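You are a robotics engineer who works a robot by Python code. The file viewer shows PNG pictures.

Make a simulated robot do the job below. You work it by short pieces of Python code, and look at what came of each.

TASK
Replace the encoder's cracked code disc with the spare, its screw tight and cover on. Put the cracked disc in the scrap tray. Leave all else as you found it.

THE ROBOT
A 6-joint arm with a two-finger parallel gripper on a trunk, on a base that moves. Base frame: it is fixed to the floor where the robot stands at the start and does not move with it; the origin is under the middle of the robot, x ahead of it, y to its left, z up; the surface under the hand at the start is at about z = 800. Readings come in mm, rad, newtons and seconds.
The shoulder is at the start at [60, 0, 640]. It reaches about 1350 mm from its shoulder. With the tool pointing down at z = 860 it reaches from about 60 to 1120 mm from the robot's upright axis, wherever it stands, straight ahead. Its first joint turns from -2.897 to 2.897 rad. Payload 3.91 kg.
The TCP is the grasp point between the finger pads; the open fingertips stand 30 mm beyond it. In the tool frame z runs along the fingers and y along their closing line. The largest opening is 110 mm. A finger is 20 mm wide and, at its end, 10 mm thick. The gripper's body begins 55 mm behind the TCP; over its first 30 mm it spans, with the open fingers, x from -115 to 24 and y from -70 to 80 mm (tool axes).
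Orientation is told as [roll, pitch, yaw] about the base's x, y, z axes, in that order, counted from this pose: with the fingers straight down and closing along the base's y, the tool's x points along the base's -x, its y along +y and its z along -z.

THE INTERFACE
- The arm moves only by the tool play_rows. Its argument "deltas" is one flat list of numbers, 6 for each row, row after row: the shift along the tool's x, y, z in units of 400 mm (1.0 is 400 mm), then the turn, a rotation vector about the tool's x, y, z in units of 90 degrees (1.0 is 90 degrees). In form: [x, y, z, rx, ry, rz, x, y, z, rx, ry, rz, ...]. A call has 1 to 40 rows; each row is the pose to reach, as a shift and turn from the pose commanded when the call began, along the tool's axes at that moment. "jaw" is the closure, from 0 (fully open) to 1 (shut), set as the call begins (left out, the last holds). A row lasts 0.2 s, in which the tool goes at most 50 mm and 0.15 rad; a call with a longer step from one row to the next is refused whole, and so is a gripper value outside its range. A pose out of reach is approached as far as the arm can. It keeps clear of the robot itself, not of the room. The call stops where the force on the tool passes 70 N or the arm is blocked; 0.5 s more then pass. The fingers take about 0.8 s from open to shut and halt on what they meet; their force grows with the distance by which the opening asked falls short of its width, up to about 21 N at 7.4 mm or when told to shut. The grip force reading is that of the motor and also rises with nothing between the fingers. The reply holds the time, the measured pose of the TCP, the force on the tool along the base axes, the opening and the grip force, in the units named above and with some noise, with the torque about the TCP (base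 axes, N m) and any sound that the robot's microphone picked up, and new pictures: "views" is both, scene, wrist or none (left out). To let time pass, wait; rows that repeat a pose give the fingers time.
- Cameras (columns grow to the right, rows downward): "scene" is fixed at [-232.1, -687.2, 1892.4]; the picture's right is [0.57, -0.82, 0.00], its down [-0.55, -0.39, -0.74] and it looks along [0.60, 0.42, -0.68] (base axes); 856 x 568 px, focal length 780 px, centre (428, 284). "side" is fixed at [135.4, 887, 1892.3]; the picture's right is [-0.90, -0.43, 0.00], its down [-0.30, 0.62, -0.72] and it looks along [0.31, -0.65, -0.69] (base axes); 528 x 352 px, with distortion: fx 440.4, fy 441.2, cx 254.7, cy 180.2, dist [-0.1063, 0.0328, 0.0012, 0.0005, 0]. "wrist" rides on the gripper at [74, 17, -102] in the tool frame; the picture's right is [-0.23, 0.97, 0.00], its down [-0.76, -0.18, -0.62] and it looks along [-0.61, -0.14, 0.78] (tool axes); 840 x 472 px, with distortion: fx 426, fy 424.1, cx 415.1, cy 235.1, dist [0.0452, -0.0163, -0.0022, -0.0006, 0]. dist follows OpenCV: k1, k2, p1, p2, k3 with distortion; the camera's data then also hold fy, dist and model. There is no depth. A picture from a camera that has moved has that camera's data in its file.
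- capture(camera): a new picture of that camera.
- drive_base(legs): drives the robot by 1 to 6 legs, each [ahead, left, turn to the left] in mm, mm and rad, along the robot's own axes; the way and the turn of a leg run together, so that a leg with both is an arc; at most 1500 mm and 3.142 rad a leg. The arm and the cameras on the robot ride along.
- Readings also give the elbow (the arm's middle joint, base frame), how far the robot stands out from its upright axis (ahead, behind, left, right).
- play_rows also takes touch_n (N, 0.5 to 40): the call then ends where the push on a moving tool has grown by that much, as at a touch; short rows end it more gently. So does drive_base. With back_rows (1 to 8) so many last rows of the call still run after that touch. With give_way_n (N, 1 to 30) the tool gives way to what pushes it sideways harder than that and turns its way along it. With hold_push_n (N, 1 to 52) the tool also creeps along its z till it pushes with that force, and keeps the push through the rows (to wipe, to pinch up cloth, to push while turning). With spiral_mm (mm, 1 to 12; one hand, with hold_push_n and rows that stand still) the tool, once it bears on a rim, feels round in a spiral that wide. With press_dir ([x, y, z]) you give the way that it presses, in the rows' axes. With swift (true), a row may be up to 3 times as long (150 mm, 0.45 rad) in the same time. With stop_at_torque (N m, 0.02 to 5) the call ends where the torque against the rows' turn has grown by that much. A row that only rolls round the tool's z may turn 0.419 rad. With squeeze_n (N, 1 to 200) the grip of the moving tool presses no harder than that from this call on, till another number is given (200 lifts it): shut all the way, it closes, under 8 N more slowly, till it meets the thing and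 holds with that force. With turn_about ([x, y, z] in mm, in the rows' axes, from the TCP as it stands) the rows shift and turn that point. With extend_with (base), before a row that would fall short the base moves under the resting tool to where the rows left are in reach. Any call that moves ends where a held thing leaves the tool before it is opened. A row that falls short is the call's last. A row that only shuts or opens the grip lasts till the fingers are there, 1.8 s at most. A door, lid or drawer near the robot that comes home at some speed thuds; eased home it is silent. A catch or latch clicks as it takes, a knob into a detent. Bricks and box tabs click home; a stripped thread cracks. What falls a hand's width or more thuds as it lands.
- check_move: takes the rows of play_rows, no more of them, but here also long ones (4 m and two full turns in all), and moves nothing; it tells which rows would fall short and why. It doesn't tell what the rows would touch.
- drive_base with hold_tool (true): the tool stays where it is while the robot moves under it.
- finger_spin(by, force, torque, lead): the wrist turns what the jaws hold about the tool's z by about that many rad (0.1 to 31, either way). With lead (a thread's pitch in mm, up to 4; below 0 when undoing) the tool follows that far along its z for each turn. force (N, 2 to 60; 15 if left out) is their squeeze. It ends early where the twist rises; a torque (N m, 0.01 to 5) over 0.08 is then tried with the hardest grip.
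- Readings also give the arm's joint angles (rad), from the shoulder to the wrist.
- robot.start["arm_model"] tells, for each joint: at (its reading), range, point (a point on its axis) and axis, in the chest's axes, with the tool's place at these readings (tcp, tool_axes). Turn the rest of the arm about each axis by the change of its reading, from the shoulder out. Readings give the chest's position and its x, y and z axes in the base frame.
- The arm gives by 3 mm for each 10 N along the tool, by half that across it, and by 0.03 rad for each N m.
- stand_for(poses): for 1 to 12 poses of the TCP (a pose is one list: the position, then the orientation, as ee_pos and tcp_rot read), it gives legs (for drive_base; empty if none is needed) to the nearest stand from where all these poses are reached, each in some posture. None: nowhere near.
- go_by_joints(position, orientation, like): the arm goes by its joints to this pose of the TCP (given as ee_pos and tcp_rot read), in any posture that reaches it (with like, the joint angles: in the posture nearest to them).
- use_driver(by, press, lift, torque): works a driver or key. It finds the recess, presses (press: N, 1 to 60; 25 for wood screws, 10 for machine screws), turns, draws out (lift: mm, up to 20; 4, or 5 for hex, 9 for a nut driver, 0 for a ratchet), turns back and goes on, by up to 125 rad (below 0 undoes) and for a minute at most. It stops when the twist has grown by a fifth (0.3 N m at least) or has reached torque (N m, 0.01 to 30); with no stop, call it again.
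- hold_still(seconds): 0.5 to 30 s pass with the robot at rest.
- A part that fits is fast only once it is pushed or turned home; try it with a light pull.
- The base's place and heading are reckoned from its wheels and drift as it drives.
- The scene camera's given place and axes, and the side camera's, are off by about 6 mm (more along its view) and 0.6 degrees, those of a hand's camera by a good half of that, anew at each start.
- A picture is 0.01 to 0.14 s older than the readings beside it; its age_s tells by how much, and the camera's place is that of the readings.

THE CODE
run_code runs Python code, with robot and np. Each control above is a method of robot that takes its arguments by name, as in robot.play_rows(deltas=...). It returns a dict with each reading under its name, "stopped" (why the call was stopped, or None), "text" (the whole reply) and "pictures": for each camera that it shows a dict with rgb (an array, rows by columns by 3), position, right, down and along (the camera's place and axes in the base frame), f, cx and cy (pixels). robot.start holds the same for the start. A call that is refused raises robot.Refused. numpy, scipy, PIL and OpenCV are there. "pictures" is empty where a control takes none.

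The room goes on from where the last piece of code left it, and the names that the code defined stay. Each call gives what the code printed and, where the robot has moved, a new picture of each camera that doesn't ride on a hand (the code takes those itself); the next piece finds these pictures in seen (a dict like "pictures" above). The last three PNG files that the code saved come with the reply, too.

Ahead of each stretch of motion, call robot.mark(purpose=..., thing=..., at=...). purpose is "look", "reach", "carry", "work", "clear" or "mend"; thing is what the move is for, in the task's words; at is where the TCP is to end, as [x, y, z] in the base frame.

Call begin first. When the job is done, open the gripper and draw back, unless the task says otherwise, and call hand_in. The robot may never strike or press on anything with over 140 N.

Request:
begin()

```text
The code runs in /workdir/runs/start0.
time: 0.0
ee_pos: [412.5, -490.0, 1070.4]
tcp_rot: [-0.001, 0.001, -0.001]
wrist_force: [0.9, -0.3, -0.1]
moment: [0.0, 0.02, 0.01]
gripper_width: 109.9
finger_force: 0.2
joint angles: [0.948, 0.01, 0.0, 1.56, 0.0, 1.569, -0.948]
elbow: [91.4, -41.3, 1229.8]
robot x, y, heading: [-2.9, 0.8, 0.0]
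stands out: [531.0, 305.0, 305.0, 560.0]
chest position: [62.0, -1.7, 639.0]
chest axes: [[1.0, 0.0, -0.0022], [0.0, 1.0, 0.0017], [0.0022, -0.0017, 1.0]]
at 0 s; pictures: scene, side
```

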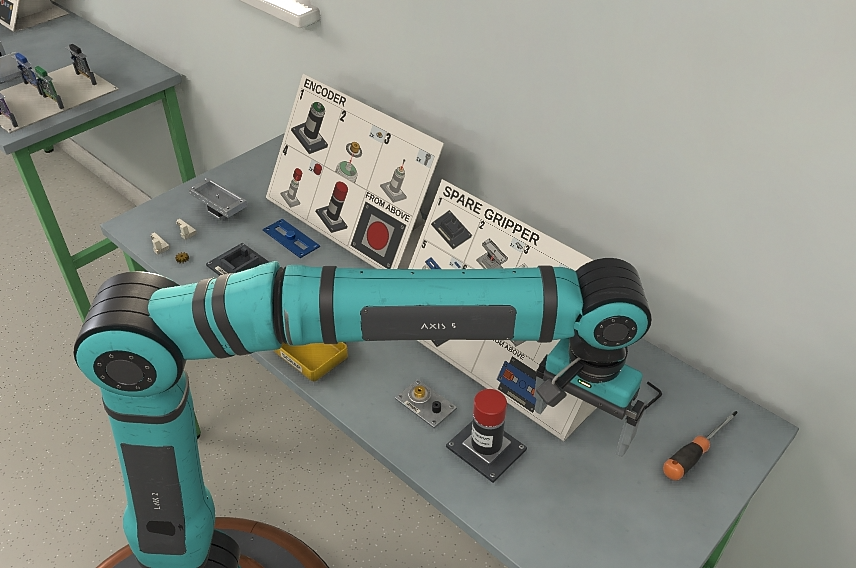

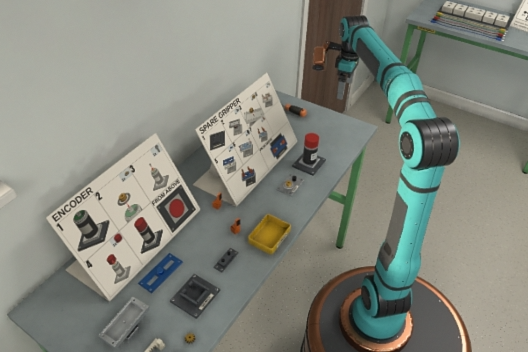

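```python
from PIL import Image
import cv2, json
print(robot.start.keys())
print(robot.start['text'])
print(robot.start['arm_model'])
for k,v in robot.start['pictures'].items(): print(k,{a:b for a,b in v.items() if a!='rgb'})
def crop(p,box,s,name):
    im=Image.fromarray(p['rgb'] if isinstance(p,dict) else p).crop(box)
    im=im.resize((int(im.width*s),int(im.height*s)),Image.LANCZOS); im.save(name)
sc=robot.start['pictures']['scene']
crop(sc,(255,65,455,285),5,'a.png')
crop(sc,(380,360,760,500),3.5,'b.png')
w=robot.capture(camera='wrist')
print(w.keys()); wp=w['pictures']['wrist']; print({a:b for a,b in wp.items() if a!='rgb'})
Image.fromarray(wp['rgb']).save('c.png')
```

```text
dict_keys(['stopped', 'text', 'time', 'ee_pos', 'tcp_rot', 'wrist_force', 'moment', 'gripper_width', 'finger_force', 'joint angles', 'elbow', 'robot x, y, heading', 'stands out', 'chest position', 'chest axes', 'pictures', 'arm_model'])
time: 0.0
ee_pos: [412.5, -490.0, 1070.4]
tcp_rot: [-0.001, 0.001, -0.001]
wrist_force: [0.9, -0.3, -0.1]
moment: [0.0, 0.02, 0.01]
gripper_width: 109.9
finger_force: 0.2
joint angles: [0.948, 0.01, 0.0, 1.56, 0.0, 1.569, -0.948]
elbow: [91.4, -41.3, 1229.8]
robot x, y, heading: [-2.9, 0.8, 0.0]
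stands out: [531.0, 305.0, 305.0, 560.0]
chest position: [62.0, -1.7, 639.0]
chest axes: [[1.0, 0.0, -0.0022], [0.0, 1.0, 0.0017], [0.0022, -0.0017, 1.0]]
{'at': [0.94824, 0.011, 0.0, 1.56032, 0.00087, 1.56835, -0.94754], 'range': [[-2.86234, 2.86234], [-1.46608, 2.05949], [0.0, 0.0], [0.03491, 2.56563], [-2.86234, 2.86234], [-2.00713, 2.00713], [-3.00197, 3.00197]], 'point': [[-1.1, 0.8, -149.3], [-1.4, 1.1, 0.7], [-0.7, -0.2, 178.5], [28.1, -40.7, 593.0], [130.1, -182.9, 639.7], [347.1, -485.2, 640.5], [347.3, -485.4, 570.5]], 'axis': [[0.0022, -0.0017, -1.0], [0.8124, 0.5831, 0.0008], [0.0, 0.0, 0.0], [0.8124, 0.5831, 0.0008], [0.5831, -0.8124, 0.0022], [0.8124, 0.5831, 0.0016], [0.004, -0.0028, -1.0]], 'slides': [False, False, False, False, False, False, False], 'tcp': [347.9, -485.8, 435.5], 'tool_axes': [[-1.0, 0.0007, -0.004], [0.0007, 1.0, -0.0028], [0.004, -0.0028, -1.0]]}
scene {'position': array([-232.1, -687.2, 1892.4]), 'right': array([ 0.5743, -0.8186,  0.    ]), 'down': array([-0.5549, -0.3893, -0.7352]), 'along': array([ 0.6019,  0.4223, -0.6778]), 'f': 780.3, 'cx': 428.0, 'cy': 284.0, 'age_s': 0.024}
wrist {'position': array([ 338.2, -472.5, 1172.7]), 'right': array([2.279e-01, 9.737e-01, 4.000e-04]), 'down': array([ 0.7618, -0.1786,  0.6228]), 'along': array([ 0.6065, -0.1417, -0.7824]), 'f': 426.0, 'cx': 415.1, 'cy': 235.1, 'fy': 424.1, 'dist': array([ 0.0452, -0.0163, -0.0022, -0.0006,  0.    ]), 'model': 'radial', 'age_s': 0.021}
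side {'position': array([ 135.4,  887. , 1892.3]), 'right': array([-0.9022, -0.4314,  0.    ]), 'down': array([-0.2978,  0.6227, -0.7236]), 'along': array([ 0.3122, -0.6528, -0.6902]), 'f': 440.4, 'cx': 254.7, 'cy': 180.2, 'fy': 441.2, 'dist': array([-0.1063,  0.0328,  0.0012,  0.0005,  0.    ]), 'model': 'radial', 'age_s': 0.026}
dict_keys(['stopped', 'text', 'taken', 'pictures'])
{'position': array([ 338.2, -472.5, 1172.7]), 'right': array([2.279e-01, 9.737e-01, 4.000e-04]), 'down': array([ 0.7618, -0.1786,  0.6228]), 'along': array([ 0.6065, -0.1417, -0.7824]), 'f': 426.0, 'cx': 415.1, 'cy': 235.1, 'fy': 424.1, 'dist': array([ 0.0452, -0.0163, -0.0022, -0.0006,  0.    ]), 'model': 'radial', 'age_s': 0.021}
at 0 s; pictures: a.png, b.png, c.png
```

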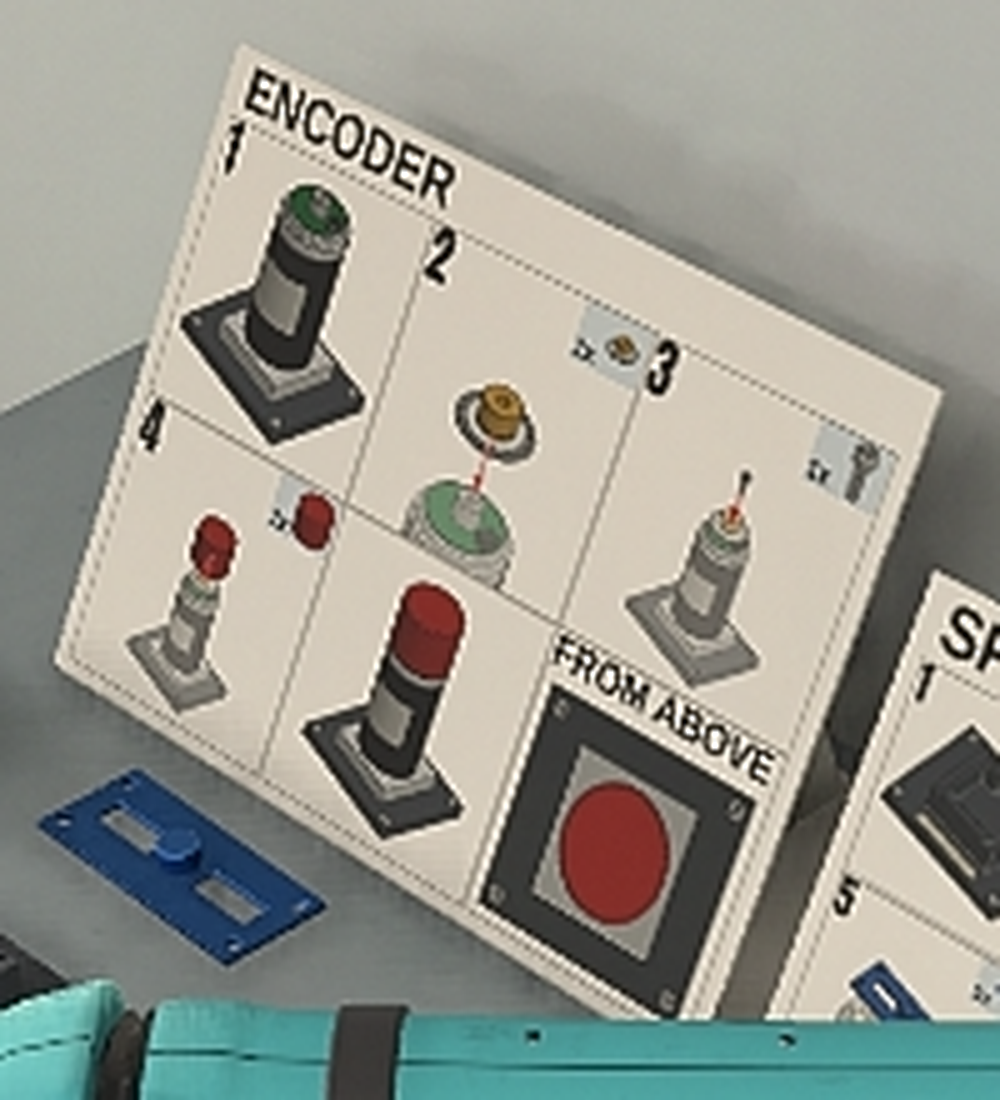

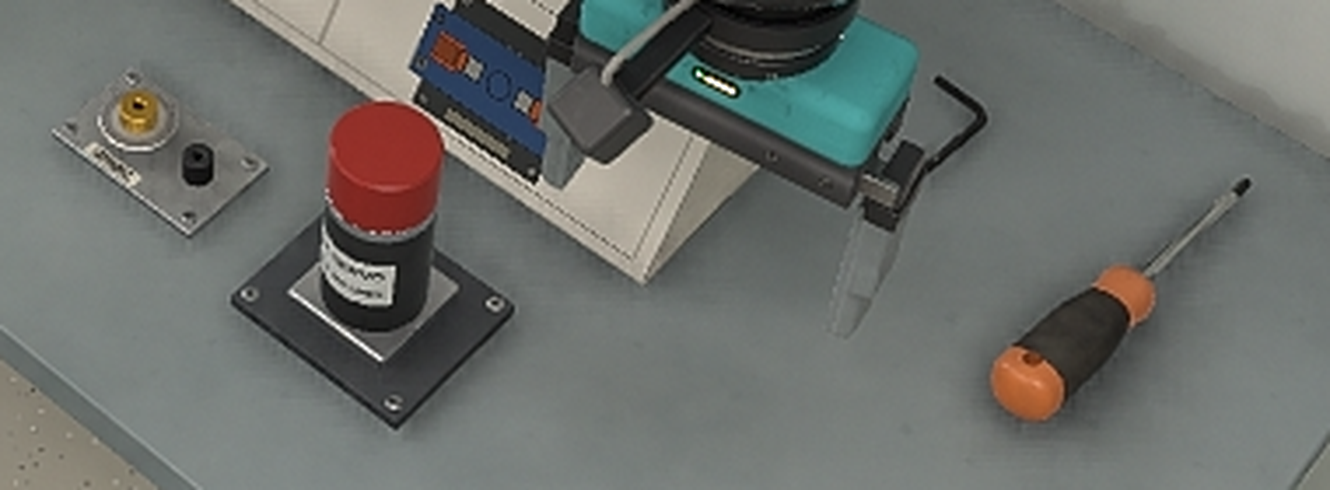

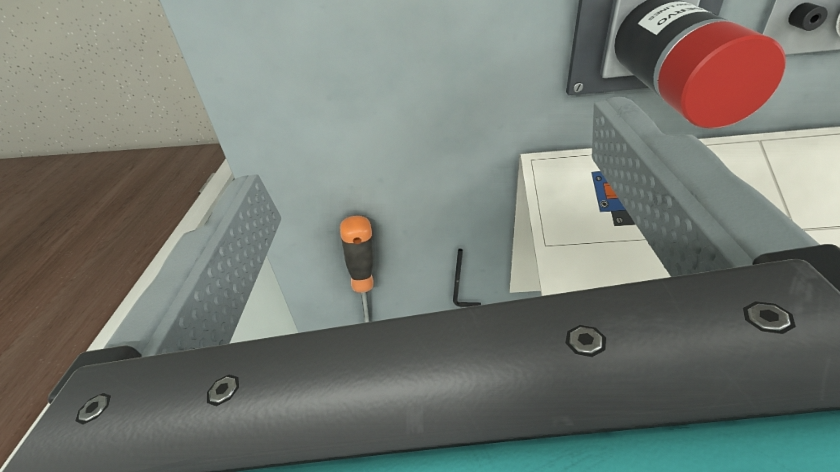

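```python
from scipy.spatial.transform import Rotation as Rot
def K(p): return np.array([[p['f'],0,p['cx']],[0,p.get('fy',p['f']),p['cy']],[0,0,1.]])
def D(p): return np.array(p.get('dist',np.zeros(5)),float)
def Rc(p): return np.stack([p['right'],p['down'],p['along']],1)
def ray(p,u,v):
    x=cv2.undistortPoints(np.array([[[u,v]]],float),K(p),D(p))[0,0]
    d=Rc(p)@np.array([x[0],x[1],1]); return np.array(p['position'],float),d/np.linalg.norm(d)
def onz(p,u,v,z):
    o,d=ray(p,u,v); return o+d*(z-o[2])/d[2]
def proj(p,X):
    X=np.atleast_2d(np.array(X,float)); c=(X-p['position'])@Rc(p)
    return cv2.projectPoints(c,np.zeros(3),np.zeros(3),K(p),D(p))[0][:,0]
def tri(*obs):
    A=np.zeros((3,3));b=np.zeros(3);rs=[]
    for p,u,v in obs:
        o,d=ray(p,u,v);M=np.eye(3)-np.outer(d,d);A+=M;b+=M@o;rs.append((o,M))
    X=np.linalg.solve(A,b); return X,[np.linalg.norm(M@(X-o)) for o,M in rs]
def cap(c,n=1):
    ps=[robot.capture(camera=c)['pictures'][c] for i in range(n)]
    p=dict(ps[-1]); p['rgb']=np.mean([q['rgb'] for q in ps],0).round().astype(np.uint8)
    p['position']=np.mean([q['position'] for q in ps],0)
    return p
np.set_printoptions(precision=2,suppress=True)
S0=cap('scene',6); D0=cap('side',6); W0=cap('wrist',4)
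crop(S0,(385,370,545,490),8,'a.png')
crop(D0,(230,90,350,260),7,'b.png')
crop(S0,(370,130,445,215),12,'c.png')
print(tri((S0,490,401),(W0,733,80),(D0,312,137)))
for n,u,v in [('enc',486,450),('spare',420,397),('post',436,410),('tray',313,360),('drv',676,470),('key',650,385),('board',564,441)]: print(n,onz(S0,u,v,800))
```

```text
(array([ 472.75, -314.83,  919.37]), [np.float64(6.778376778679177), np.float64(7.88088775655295), np.float64(13.541155612214498)])
enc [ 457.41 -322.33  800.  ]
spare [ 486.15 -165.82  800.  ]
post [ 478.58 -205.75  800.  ]
tray [443.12  48.97 800.  ]
drv [ 603.04 -598.42  800.  ]
key [ 747.95 -490.74  800.  ]
board [ 548.9  -420.89  800.  ]
at 0 s; pictures: a.png, b.png, c.png
```

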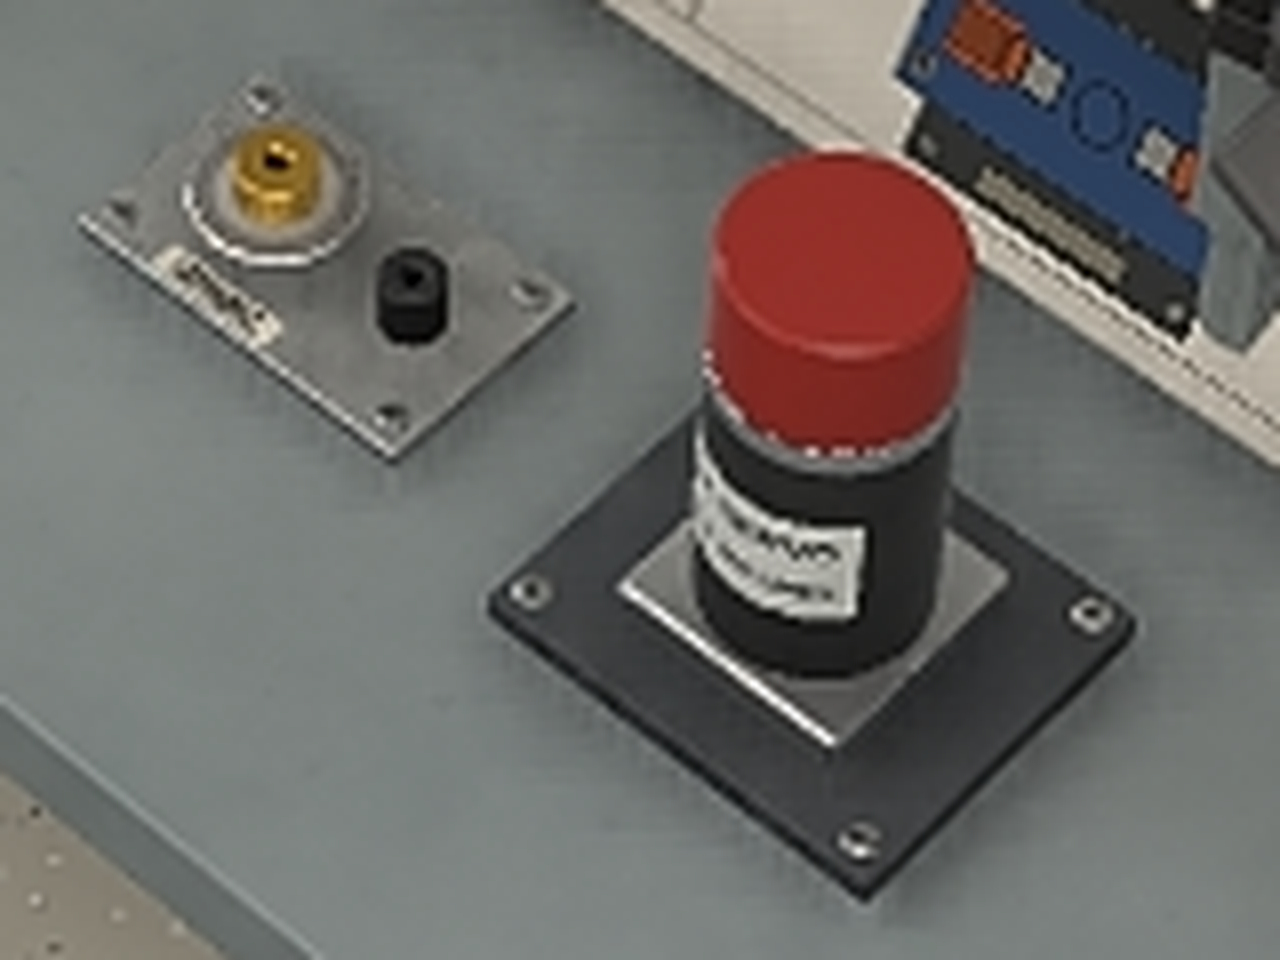

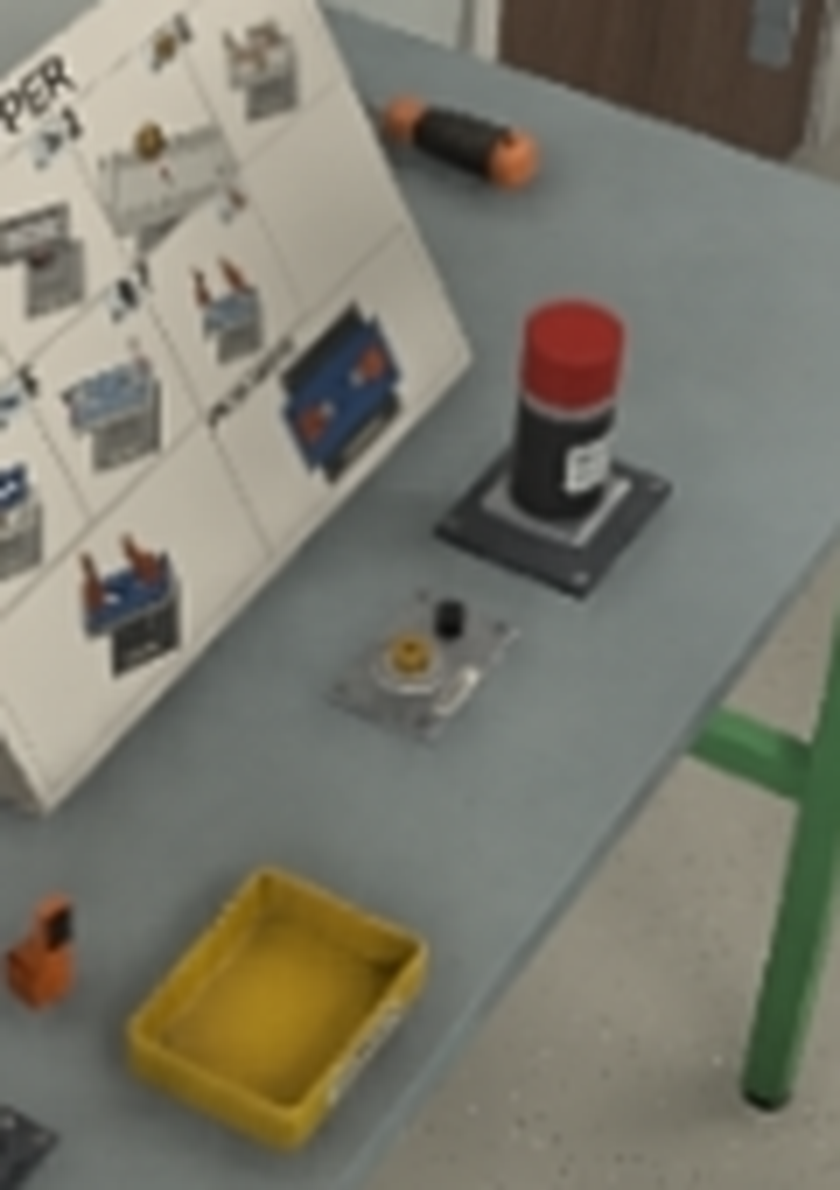

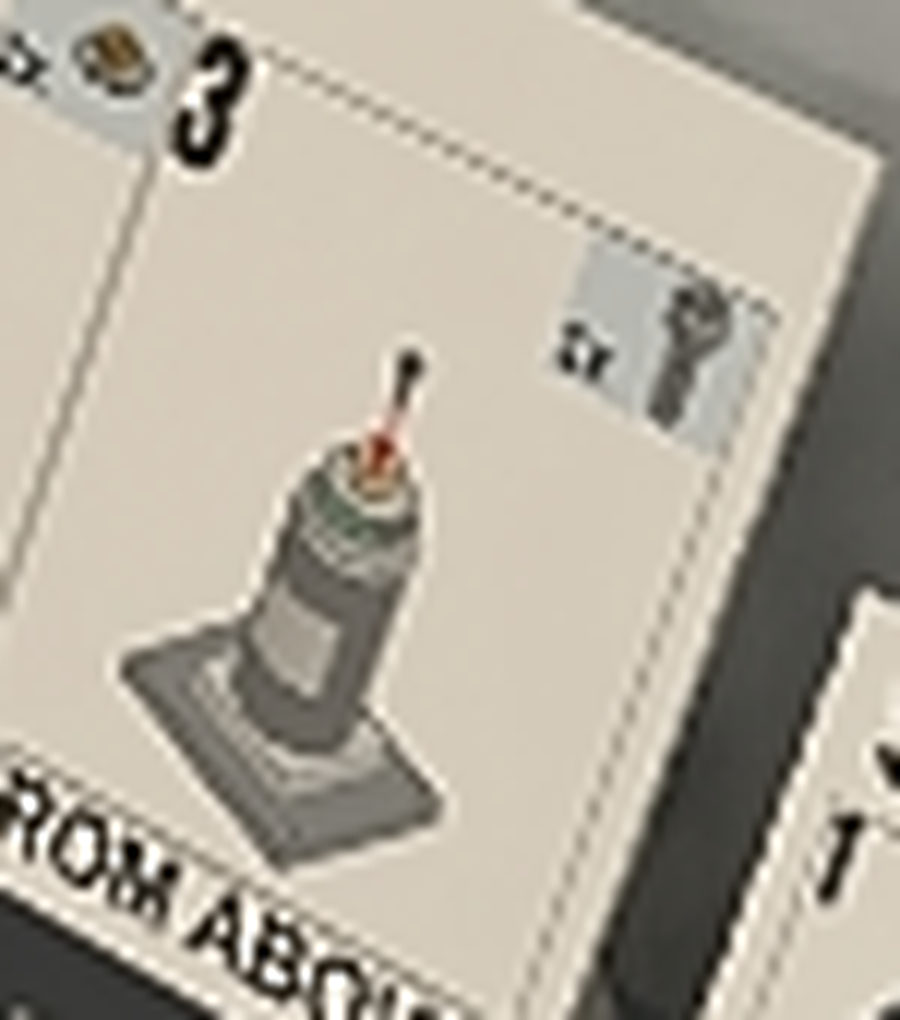

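```python
crop(D0,(290,5,390,115),9,'a.png')
crop(S0,(272,92,382,212),9,'b.png')
crop(W0,(540,0,840,170),4,'c.png')
print('board top left',tri((S0,442,180),(D0,196,129)))
print('board bottom right',tri((S0,564,441),(D0,297,141),(W0,520,154)))
print('enc board top right',tri((S0,443,143),(D0,157,134)))
print('enc board top left',tri((S0,303,74),(D0,45,217)))
print('enc plate corner',tri((S0,527,448),(D0,292.3,165.5),(W0,567,94)))
print(onz(W0,520,154,800), onz(D0,297,141,800))
```

```text
board top left (array([ 767.67,  -23.12, 1058.96]), [np.float64(8.807198543913724), np.float64(8.807198543913607)])
board bottom right (array([ 563.07, -418.66,  793.51]), [np.float64(7.761097529202298), np.float64(13.952512865973484), np.float64(6.299483328550035)])
enc board top right (array([ 869.37,   46.07, 1057.67]), [np.float64(5.541918371925304), np.float64(5.541918371925734)])
enc board top left (array([ 926.47,  461.64, 1060.73]), [np.float64(9.698965310352852), np.float64(9.698965310352824)])
enc plate corner (array([ 551.62, -353.93,  723.19]), [np.float64(0.9322702340097999), np.float64(13.067035212661231), np.float64(13.440998121069185)])
[ 552.35 -418.32  800.  ] [ 575.1  -421.73  800.  ]
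at 0 s; pictures: a.png, b.png, c.png
```

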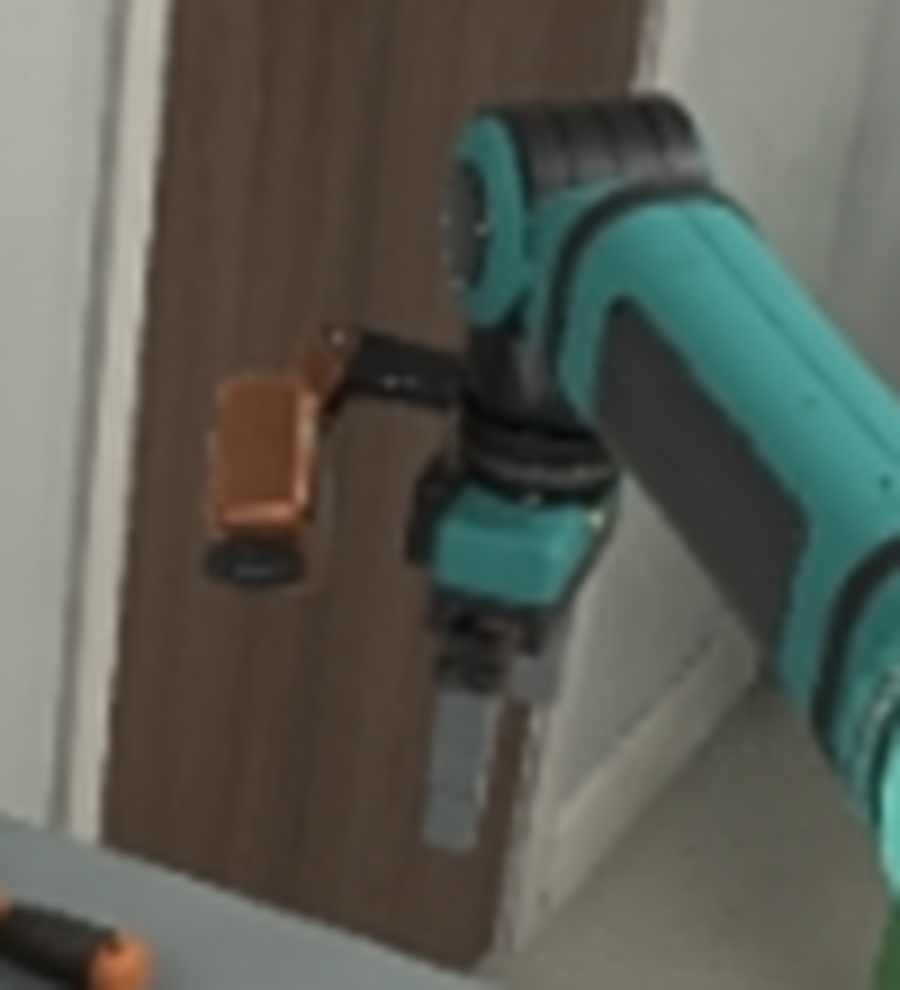

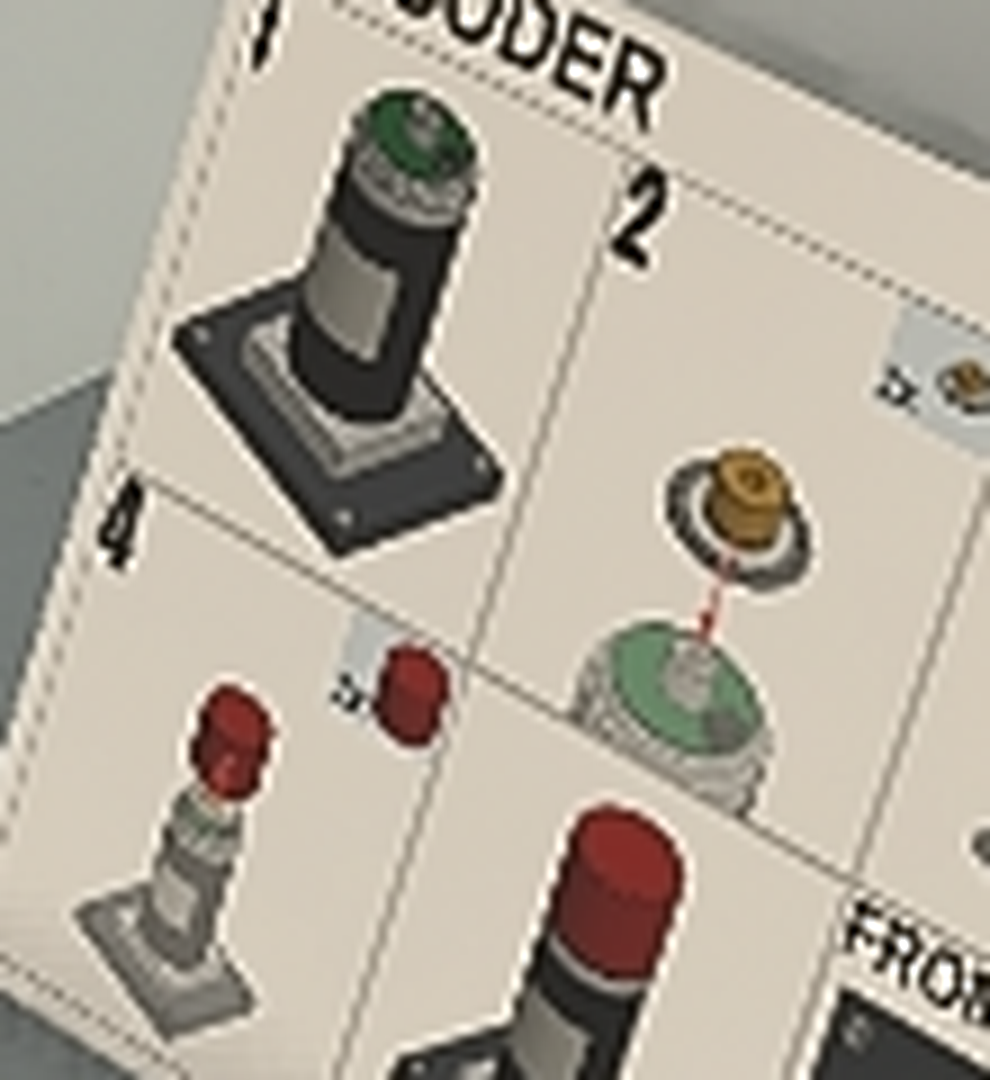

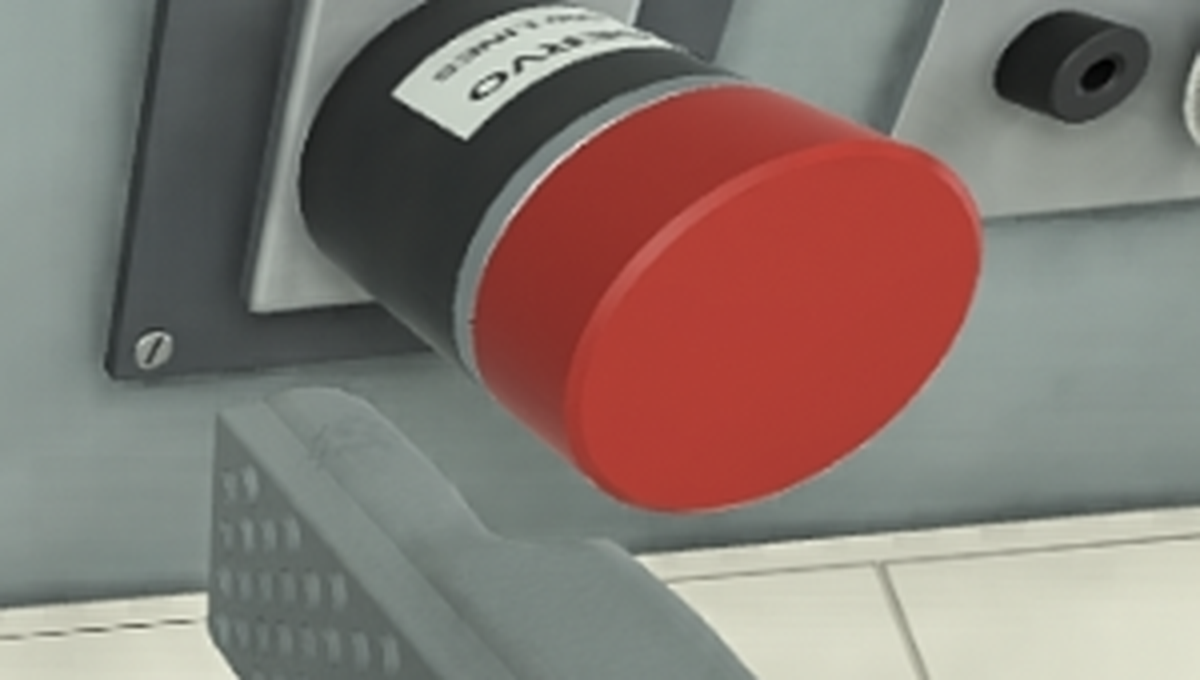

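```python
from scipy.optimize import least_squares
from scipy.spatial.transform import Slerp
from scipy import ndimage as ndi
print('board bl',onz(D0,236,205,800),'br',onz(D0,297,141,800),onz(W0,520,154,800),onz(W0,839,128,800))
print('board tr',tri((D0,267,73),(S0,597,261)))
def redmask(p):
    a=p['rgb'].astype(float); return (a[...,0]>1.7*a[...,1])&(a[...,0]>1.7*a[...,2])&(a[...,0]>60)
def blob(m,u,v):
    l,n=ndi.label(m); b=ndi.binary_fill_holes(l==l[v,u])
    return b
def contour(b):
    c=max(cv2.findContours(cv2.resize(b.astype(np.uint8),None,fx=4,fy=4,interpolation=cv2.INTER_NEAREST),cv2.RETR_EXTERNAL,cv2.CHAIN_APPROX_NONE)[0],key=len)[:,0]
    return (c[::6]+0.5)/4-0.5
th=np.linspace(0,2*np.pi,120,endpoint=False)
def circ(x,y,z,r): return np.stack([x+r*np.cos(th),y+r*np.sin(th),z+0*th],1)
def cyl_res(p,c,x,y,z0,z1,r):
    pts=proj(p,np.vstack([circ(x,y,z0,r),circ(x,y,z1,r)])).astype(np.float32)
    h=cv2.convexHull(pts)
    return np.array([cv2.pointPolygonTest(h,(float(u),float(v)),True) for u,v in c])
cW0=contour(blob(redmask(W0),733,80)); cS0=contour(blob(redmask(S0),490,401))
f=lambda q: np.r_[cyl_res(W0,cW0,*q),cyl_res(S0,cS0,*q)]
r=least_squares(f,[462,-318,890,930,26],diff_step=1e-4); print(r.x,np.std(r.fun))
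# scene alone, anchored on the plate
for u,v in [(385+530/8,370+592/8),(385+1090/8,370+613/8),(385+859/8,370+840/8)]: print(onz(S0,u-.5,v-.5,808))
print(onz(W0,540+153/4-.5,350/4-.5,808))
R0=np.diag([-1.,1,-1])
def Rof(rpy): return Rot.from_euler('xyz',rpy).as_matrix()@R0
def rpyof(R): return Rot.from_matrix(R@R0).as_euler('xyz')
```

```text
board bl [634.23  -8.88 800.  ] br [ 575.1  -421.73  800.  ] [ 552.35 -418.32  800.  ] [ 594.38 -135.5   800.  ]
board tr (array([ 684.96, -373.84, 1093.69]), [np.float64(8.731715522204459), np.float64(8.731715522204286)])
[ 463.18 -318.04  895.52  927.58   25.23] 1.0160300232012234
[ 429.5  -269.65  808.  ]
[ 492.36 -368.48  808.  ]
[ 417.36 -358.01  808.  ]
[ 495.53 -367.34  808.  ]
at 0 s; pictures: none, as the robot has not moved
```

```python
class St: pass
st=St(); st.p=np.array(robot.start['ee_pos'],float); st.R=Rof(robot.start['tcp_rot']); st.last=robot.start
LOG=[]
def show(r,tag=''):
    print(tag,'t',r['time'],'pos',r['ee_pos'],'rot',r['tcp_rot'],'F',r['wrist_force'],'M',r['moment'],'w',r['gripper_width'],'ff',r['finger_force'],'stop',r['stopped'])
    known=('time','ee_pos','tcp_rot','wrist_force','moment','gripper_width','finger_force','joint angles','elbow','robot x','stands out','chest')
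    for l in r['text'].split('\n'):
        if not l.startswith(known) or 'mean' in l: print('   |',l)
def rows_for(poses):
    out=[]
    for p,R in poses:
        out+=list(st.R.T@(np.array(p,float)-st.p)/400)+list(Rot.from_matrix(st.R.T@R).as_rotvec()/(np.pi/2))
    return [float(x) for x in out]
def sync(r): st.p=np.array(r['ee_pos'],float); st.R=Rof(r['tcp_rot']); st.last=r
def play(poses,tag='',**kw):
    r=robot.play_rows(deltas=rows_for(poses),**kw)
    if r['stopped'] or 'hold_push_n' in kw or 'give_way_n' in kw: sync(r)
    else: st.p=np.array(poses[-1][0],float); st.R=poses[-1][1]
    st.last=r; LOG.append((tag,st.p.copy(),{k:v for k,v in r.items() if k!='pictures'})); show(r,tag); return r
def path(wps,R1=None,step=36,blend=25,nmin=2):
    P=[st.p.copy()]+[np.array(w,float) for w in wps]
    pts=[P[0]]
    for i in range(1,len(P)-1):
        a,b,c=P[i-1],P[i],P[i+1]; la,lc=np.linalg.norm(b-a),np.linalg.norm(c-b)
        d=min(blend,la*.5,lc*.5); s=b+(a-b)*d/la; e=b+(c-b)*d/lc
        for t in np.linspace(0,1,12): pts.append((1-t)**2*s+2*t*(1-t)*b+t*t*e)
    pts.append(P[-1]); pts=np.array(pts); L=np.r_[0,np.cumsum(np.linalg.norm(np.diff(pts,axis=0),axis=1)+1e-9)]
    R1=st.R if R1 is None else R1
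    rv=Rot.from_matrix(st.R.T@R1).as_rotvec()
    n=max(nmin,int(np.ceil(1.5*L[-1]/step)),int(np.ceil(1.5*np.linalg.norm(rv)/0.14)))
    out=[]
    for i in range(1,n+1):
        t=i/n; s=3*t*t-2*t**3
        out.append((np.array([np.interp(s*L[-1],L,pts[:,k]) for k in range(3)]),st.R@Rot.from_rotvec(rv*s).as_matrix()))
    return out
WV=[]
def wview(name='w.png',n=4):
    p=cap('wrist',n); p['ee']=np.array(st.last['ee_pos']); p['rot']=np.array(st.last['tcp_rot']); p['cmd']=st.p.copy(); WV.append(p)
    if name: crop(p,(0,0,840,472),1.8,name)
    print('view',len(WV)-1,p['position']); return p
W0['ee']=st.p.copy(); W0['cmd']=st.p.copy(); W0['rot']=np.array(robot.start['tcp_rot']); WV.append(W0)
robot.mark(purpose='reach',thing='encoder cover',at=[463,-318,985])
r=play(path([[463,-318,1015],[463,-318,985]],R0),'hover')
W1=wview()
```

```text
hover t 3.0 pos [461.4, -315.8, 987.6] rot [0.0, 0.002, -0.001] F [-0.5, -0.1, 0.1] M [0.02, 0.03, 0.01] w 109.9 ff 0.2 stop None
   | joints allow a turn about the tool's z of: [3.665, -2.269]
view 1 [ 389.6 -298.2 1090.5]
at 3 s; pictures: scene, side, w.png
```

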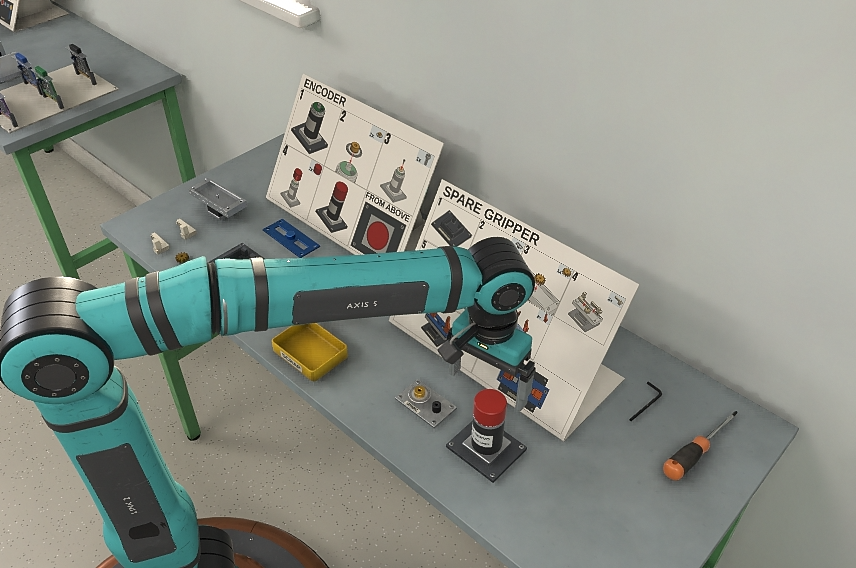

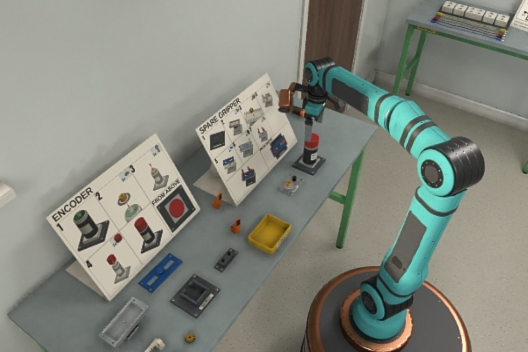

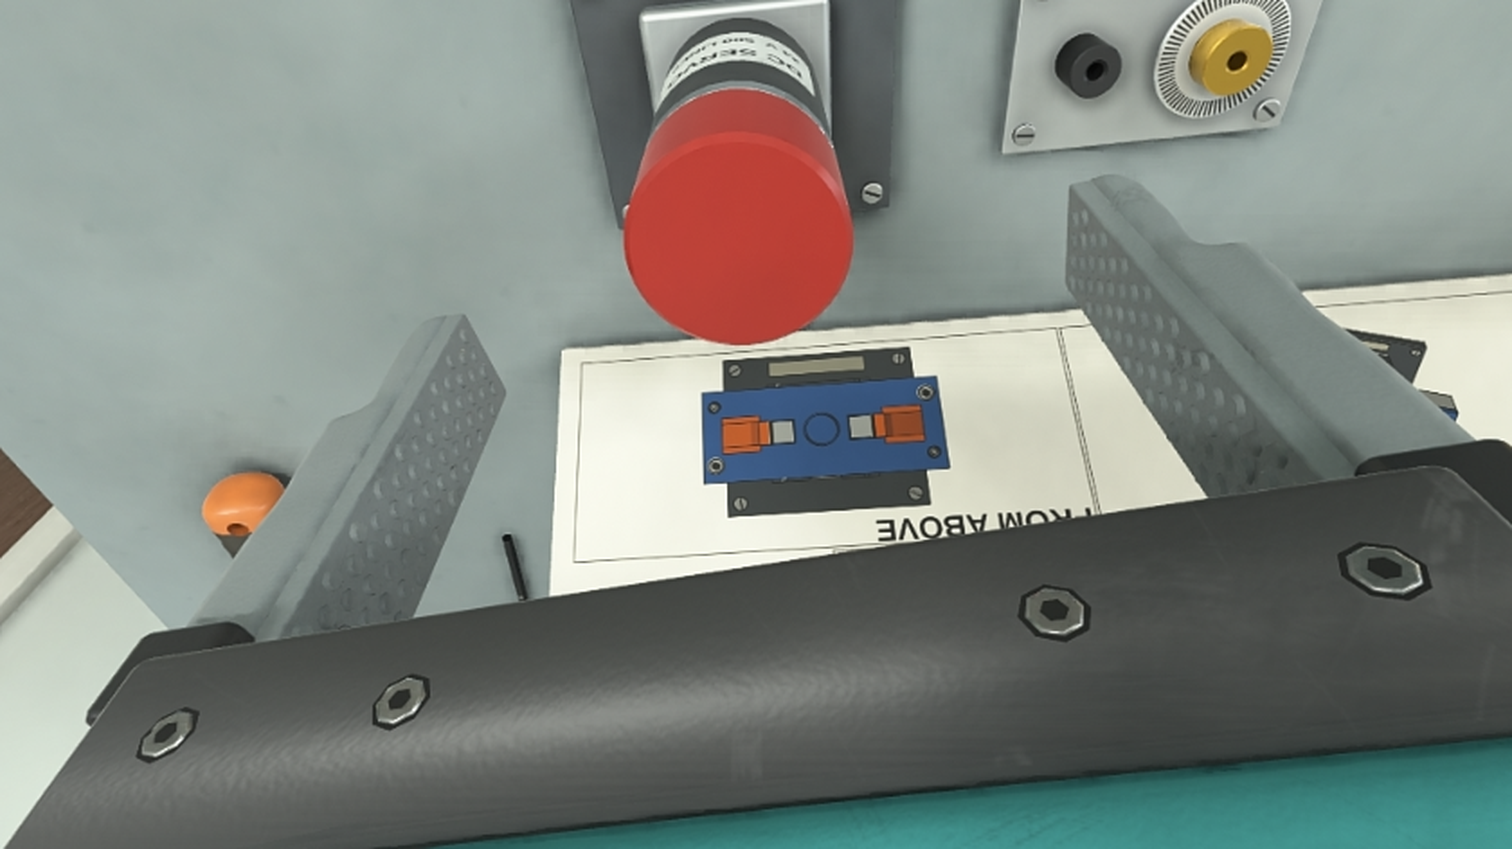

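```python
print(r['text'])
for i in range(3):
    c=robot.capture(camera='wrist'); print(c['text'],c['taken'],c['pictures']['wrist']['position'],c['pictures']['wrist']['along'].tolist())
W1=wview(None)
crop(W1,(220,160,320,260),9,'a.png'); crop(W1,(570,80,670,180),9,'b.png'); crop(W1,(545,0,745,100),6,'c.png')
```

```text
time: 3.0
ee_pos: [461.4, -315.8, 987.6]
tcp_rot: [0.0, 0.002, -0.001]
wrist_force: [-0.5, -0.1, 0.1]
moment: [0.02, 0.03, 0.01]
gripper_width: 109.9
finger_force: 0.2
joint angles: [0.667, -0.141, 0.0, 1.868, 0.0, 1.415, -0.667]
elbow: [30.2, 24.4, 1232.8]
joints allow a turn about the tool's z of: [3.665, -2.269]
robot x, y, heading: [-2.9, 0.8, 0.0]
stands out: [581.0, 305.0, 305.0, 386.0]
chest position: [60.6, -0.9, 639.8]
chest axes: [[1.0, 0.0, -0.002], [0.0, 1.0, 0.0008], [0.002, -0.0008, 1.0]]
taken  [ 389.6 -298.2 1090.5] [0.6058, -0.1413, -0.783]
taken  [ 389.6 -298.2 1090.5] [0.6058, -0.1413, -0.783]
taken  [ 389.6 -298.2 1090.5] [0.6058, -0.1413, -0.783]
view 2 [ 389.6 -298.2 1090.5]
at 3 s; pictures: a.png, b.png, c.png
```

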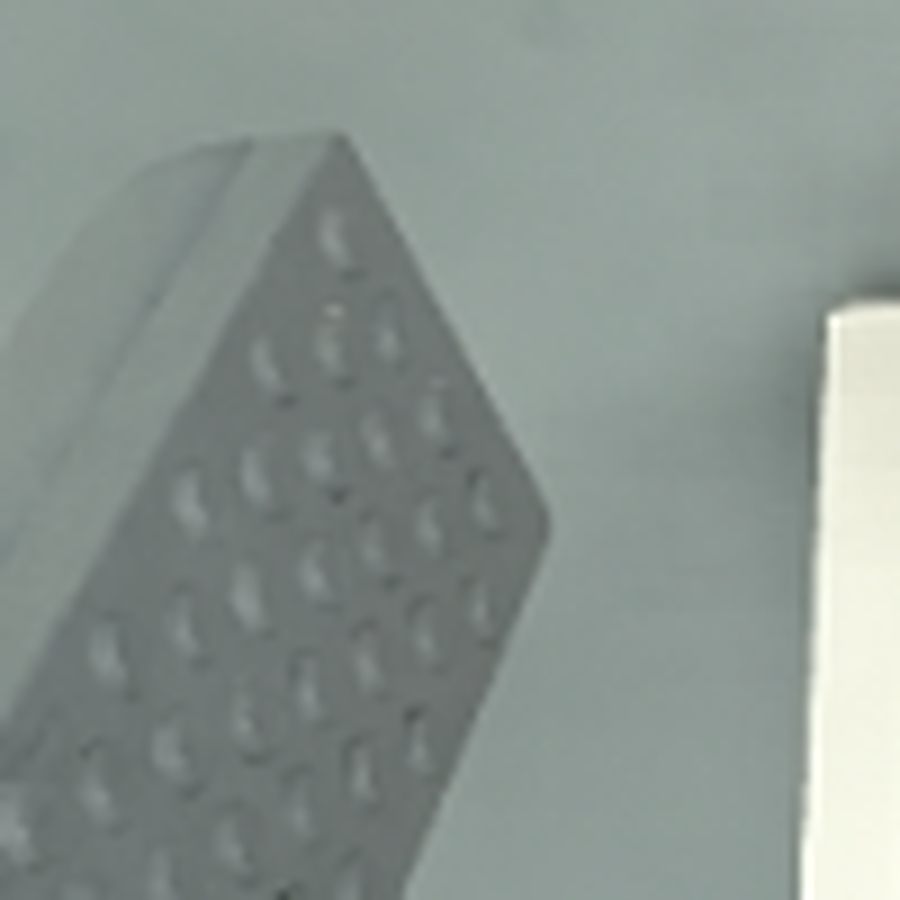

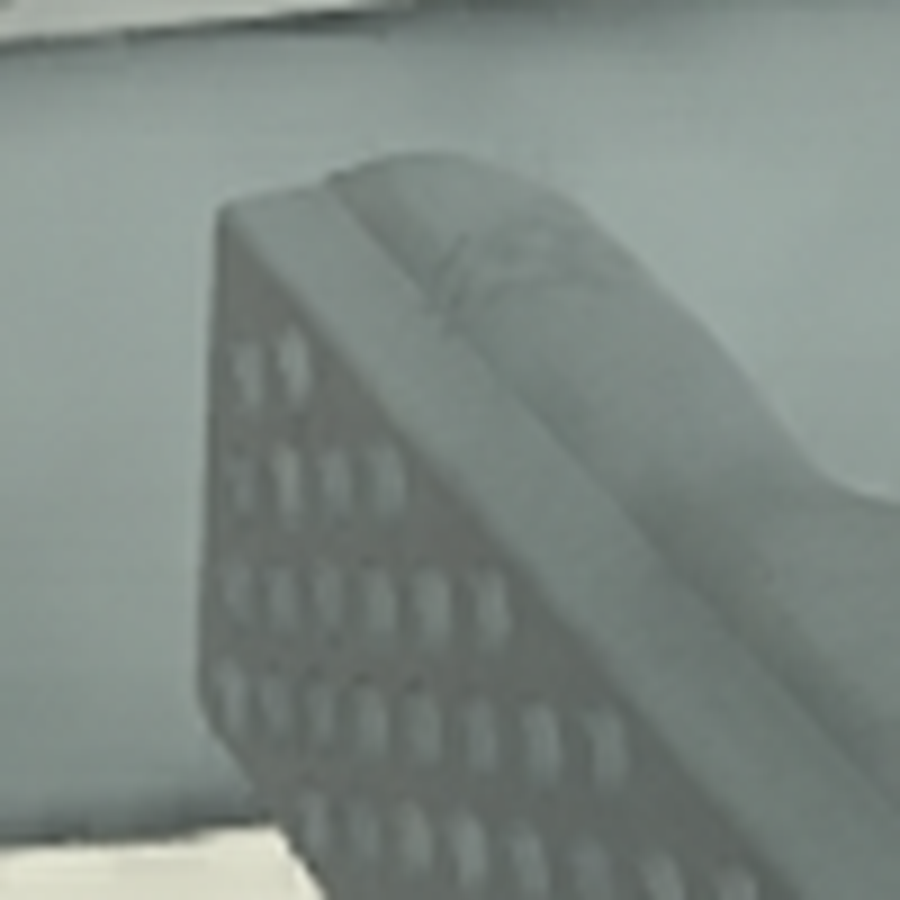

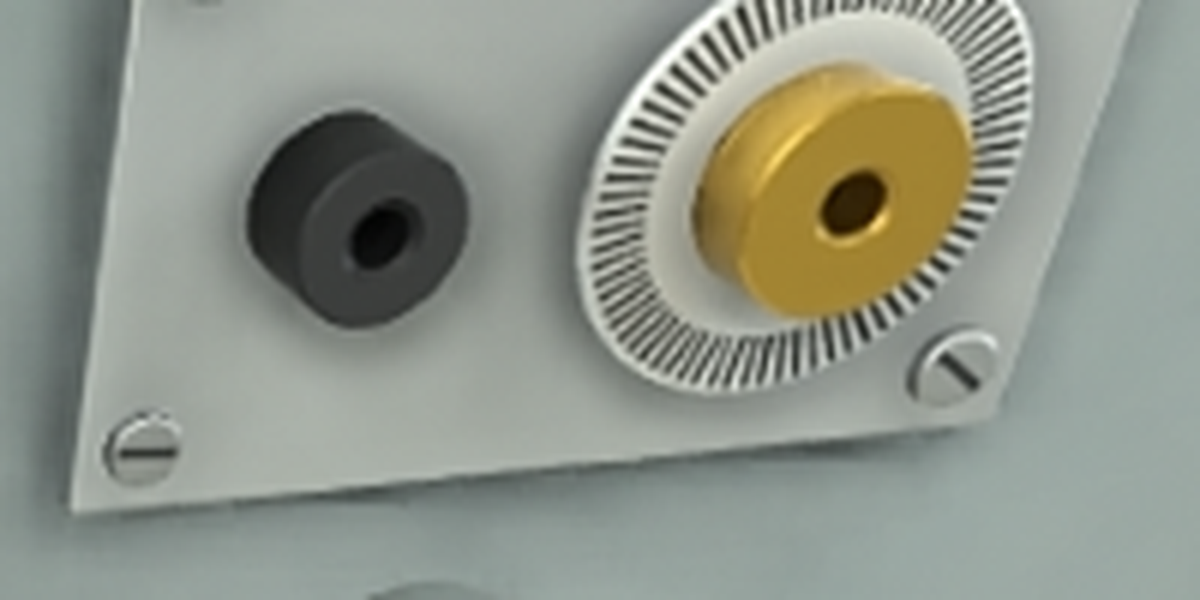

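```python
print(robot.check_move(deltas=[0]*6))
Rs=Rof(robot.start['tcp_rot'])
camT={'position':Rs.T@(W0['position']-np.array(robot.start['ee_pos'])),'right':Rs.T@W0['right'],'down':Rs.T@W0['down'],'along':Rs.T@W0['along'],**{k:W0[k] for k in('f','fy','cx','cy','dist')}}
print(camT['position'],Rc(camT).T.tolist())
fc=np.array([[10,-55,30],[-10,-55,30],[10,55,30],[-10,55,30.]])
fo=np.array([[220+340/9,160+130/9],[220+553/9,160+522/9],[570+220/9,80+205/9],[570+197/9,80+700/9]])-.5
print(proj(camT,fc),fo)
for (u,v),X in zip(fo,fc):
    o,d=ray(camT,u,v); print(o+d*(X[1]-o[1])/d[1], o+d*(30-o[2])/d[2])
cW1=contour(blob(redmask(W1),410,130))
f=lambda q: np.r_[cyl_res(W0,cW0,*q),cyl_res(W1,cW1,*q)]
rr=least_squares(f,[462,-318,890,930,26],diff_step=1e-4); print(rr.x,np.std(rr.fun))
print('post',tri((W0,540+1099/4-.5,72/4-.5),(W1,545+384/6-.5,237/6-.5)))
print('board',tri((W0,520,154),(W1,220+828/9-.5,160+312/9-.5)))
```

```text
{'stopped': None, 'text': 'every row is in reach', 'every row is in reach': '', 'pictures': {}}
[  74.42   17.32 -102.24] [[-0.2269256727492759, 0.9739262992225477, -0.0016008528857191623], [-0.7613550381849876, -0.17846158347069133, -0.6233835168301054], [-0.6074234932753357, -0.14031156586717491, 0.7819336700136976]]
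[[257.55 177.63]
 [281.35 221.42]
 [575.26 109.68]
 [574.88 163.77]] [[257.28 173.94]
 [280.94 217.5 ]
 [593.94 102.28]
 [591.39 157.28]]
[ 10.89 -55.    31.07] [ 11.4  -54.42  30.  ]
[ -8.95 -55.    31.14] [ -8.24 -54.38  30.  ]
[19.35 55.   12.75] [11.09 60.65 30.  ]
[ 1.79 55.   13.27] [-8.73 60.46 30.  ]
[ 464.34 -317.87  895.9   928.11   25.46] 1.465585025962963
post (array([ 480.65, -202.73,  819.36]), [np.float64(1.0153236399091923), np.float64(1.0153236399091383)])
board (array([ 549.43, -419.24,  806.67]), [np.float64(0.7910877742455169), np.float64(0.7910877742457592)])
at 3 s; pictures: scene, side
```

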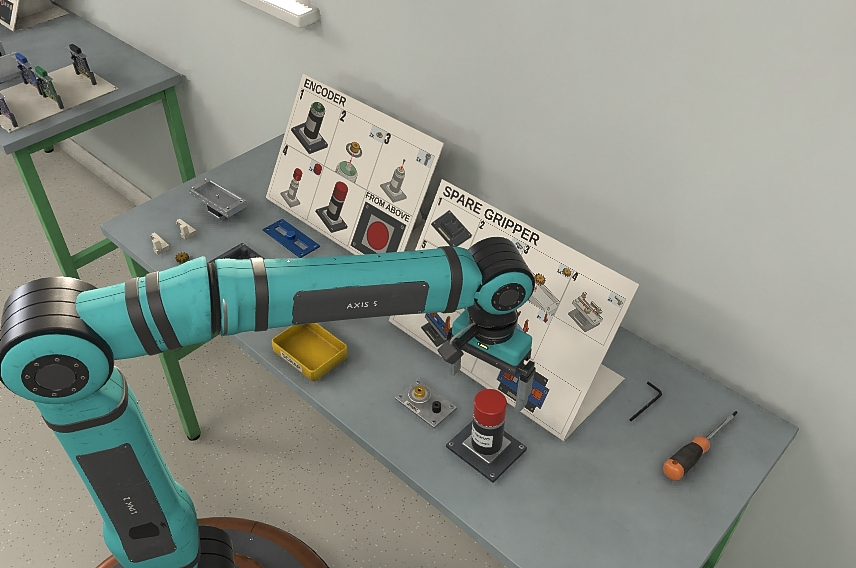

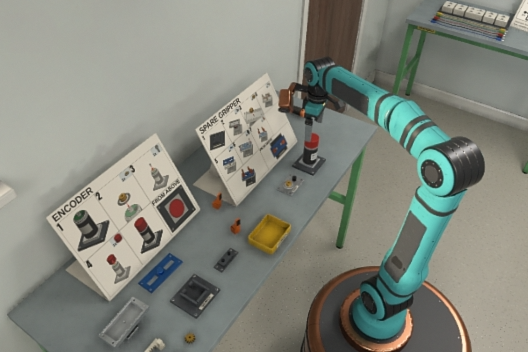

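```python
def gray(p): return p['rgb'].astype(float).mean(2)
def edge_line(p,a,b,n=20,hw=3):
    g=ndi.gaussian_filter(gray(p),0.6); a=np.array(a,float);b=np.array(b,float); t=(b-a)/np.linalg.norm(b-a); nn=np.array([-t[1],t[0]]); out=[]
    s=np.arange(-hw,hw+.01,.1)
    for k in np.linspace(0,1,n):
        c=a+(b-a)*k
        pr=np.mean([ndi.map_coordinates(g,[(c+t*j)[1]+s*nn[1],(c+t*j)[0]+s*nn[0]],order=3) for j in(-1,0,1)],0)
        d=np.abs(np.gradient(pr)); i=np.argmax(d); out.append(c+nn*s[i])
    return np.array(out)
im=W1['rgb']
E={'LA':edge_line(W1,(254,179),(162,345)),'LT':edge_line(W1,(259.5,178),(279,213),10),'LB':edge_line(W1,(278.5,224),(230,338)),
   'RA':edge_line(W1,(598,107),(740,258)),'RT':edge_line(W1,(593.5,107),(591.5,153),10),'RB':edge_line(W1,(606,178),(668,272))}
big=cv2.resize(im,None,fx=2,fy=2,interpolation=cv2.INTER_CUBIC)
for k,e in E.items():
    c=e.mean(0);u,s_,vt=np.linalg.svd(e-c); print(k,np.round((e-c)@vt[1],1))
    for q in e: cv2.circle(big,tuple(np.round(q*2+.5).astype(int).tolist()),1,(255,0,0),-1)
Image.fromarray(big).save('a.png')
```

```text
LA [-0.3 -0.1 -0.1 -0.1  0.1  0.1 -0.  -0.1 -0.3 -0.   0.2 -0.6  0.2  4.2
 -0.6 -0.1 -0.6 -0.6 -0.8 -0.2]
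LT [ 0.  -0.   0.1 -0.1 -0.   0.  -0.  -0.1  0.   0.1]
LB [-0.  -0.2  0.1 -0.   0.  -0.   0.   0.1 -0.   0.   0.   0.1  0.  -0.
  0.1 -0.1 -0.   0.   0.  -0.1]
RA [-2.1 -1.5 -0.5  0.6  0.7  1.3  1.4  1.5  1.6  0.6  0.4 -3.  -0.7  0.4
  0.1 -1.4  2.2 -0.3 -0.8 -0.5]
RT [ 0.1  0.  -0.2 -0.1 -0.   0.1  0.2 -0.1 -0.   0. ]
RB [-0.1 -0.1  0.2 -0.1 -0.  -0.  -0.1 -0.  -0.   0.3  0.1  0.  -0.2  0.3
  0.  -0.1 -0.1 -0.1  0.1 -0.1]
at 3 s; pictures: a.png
```

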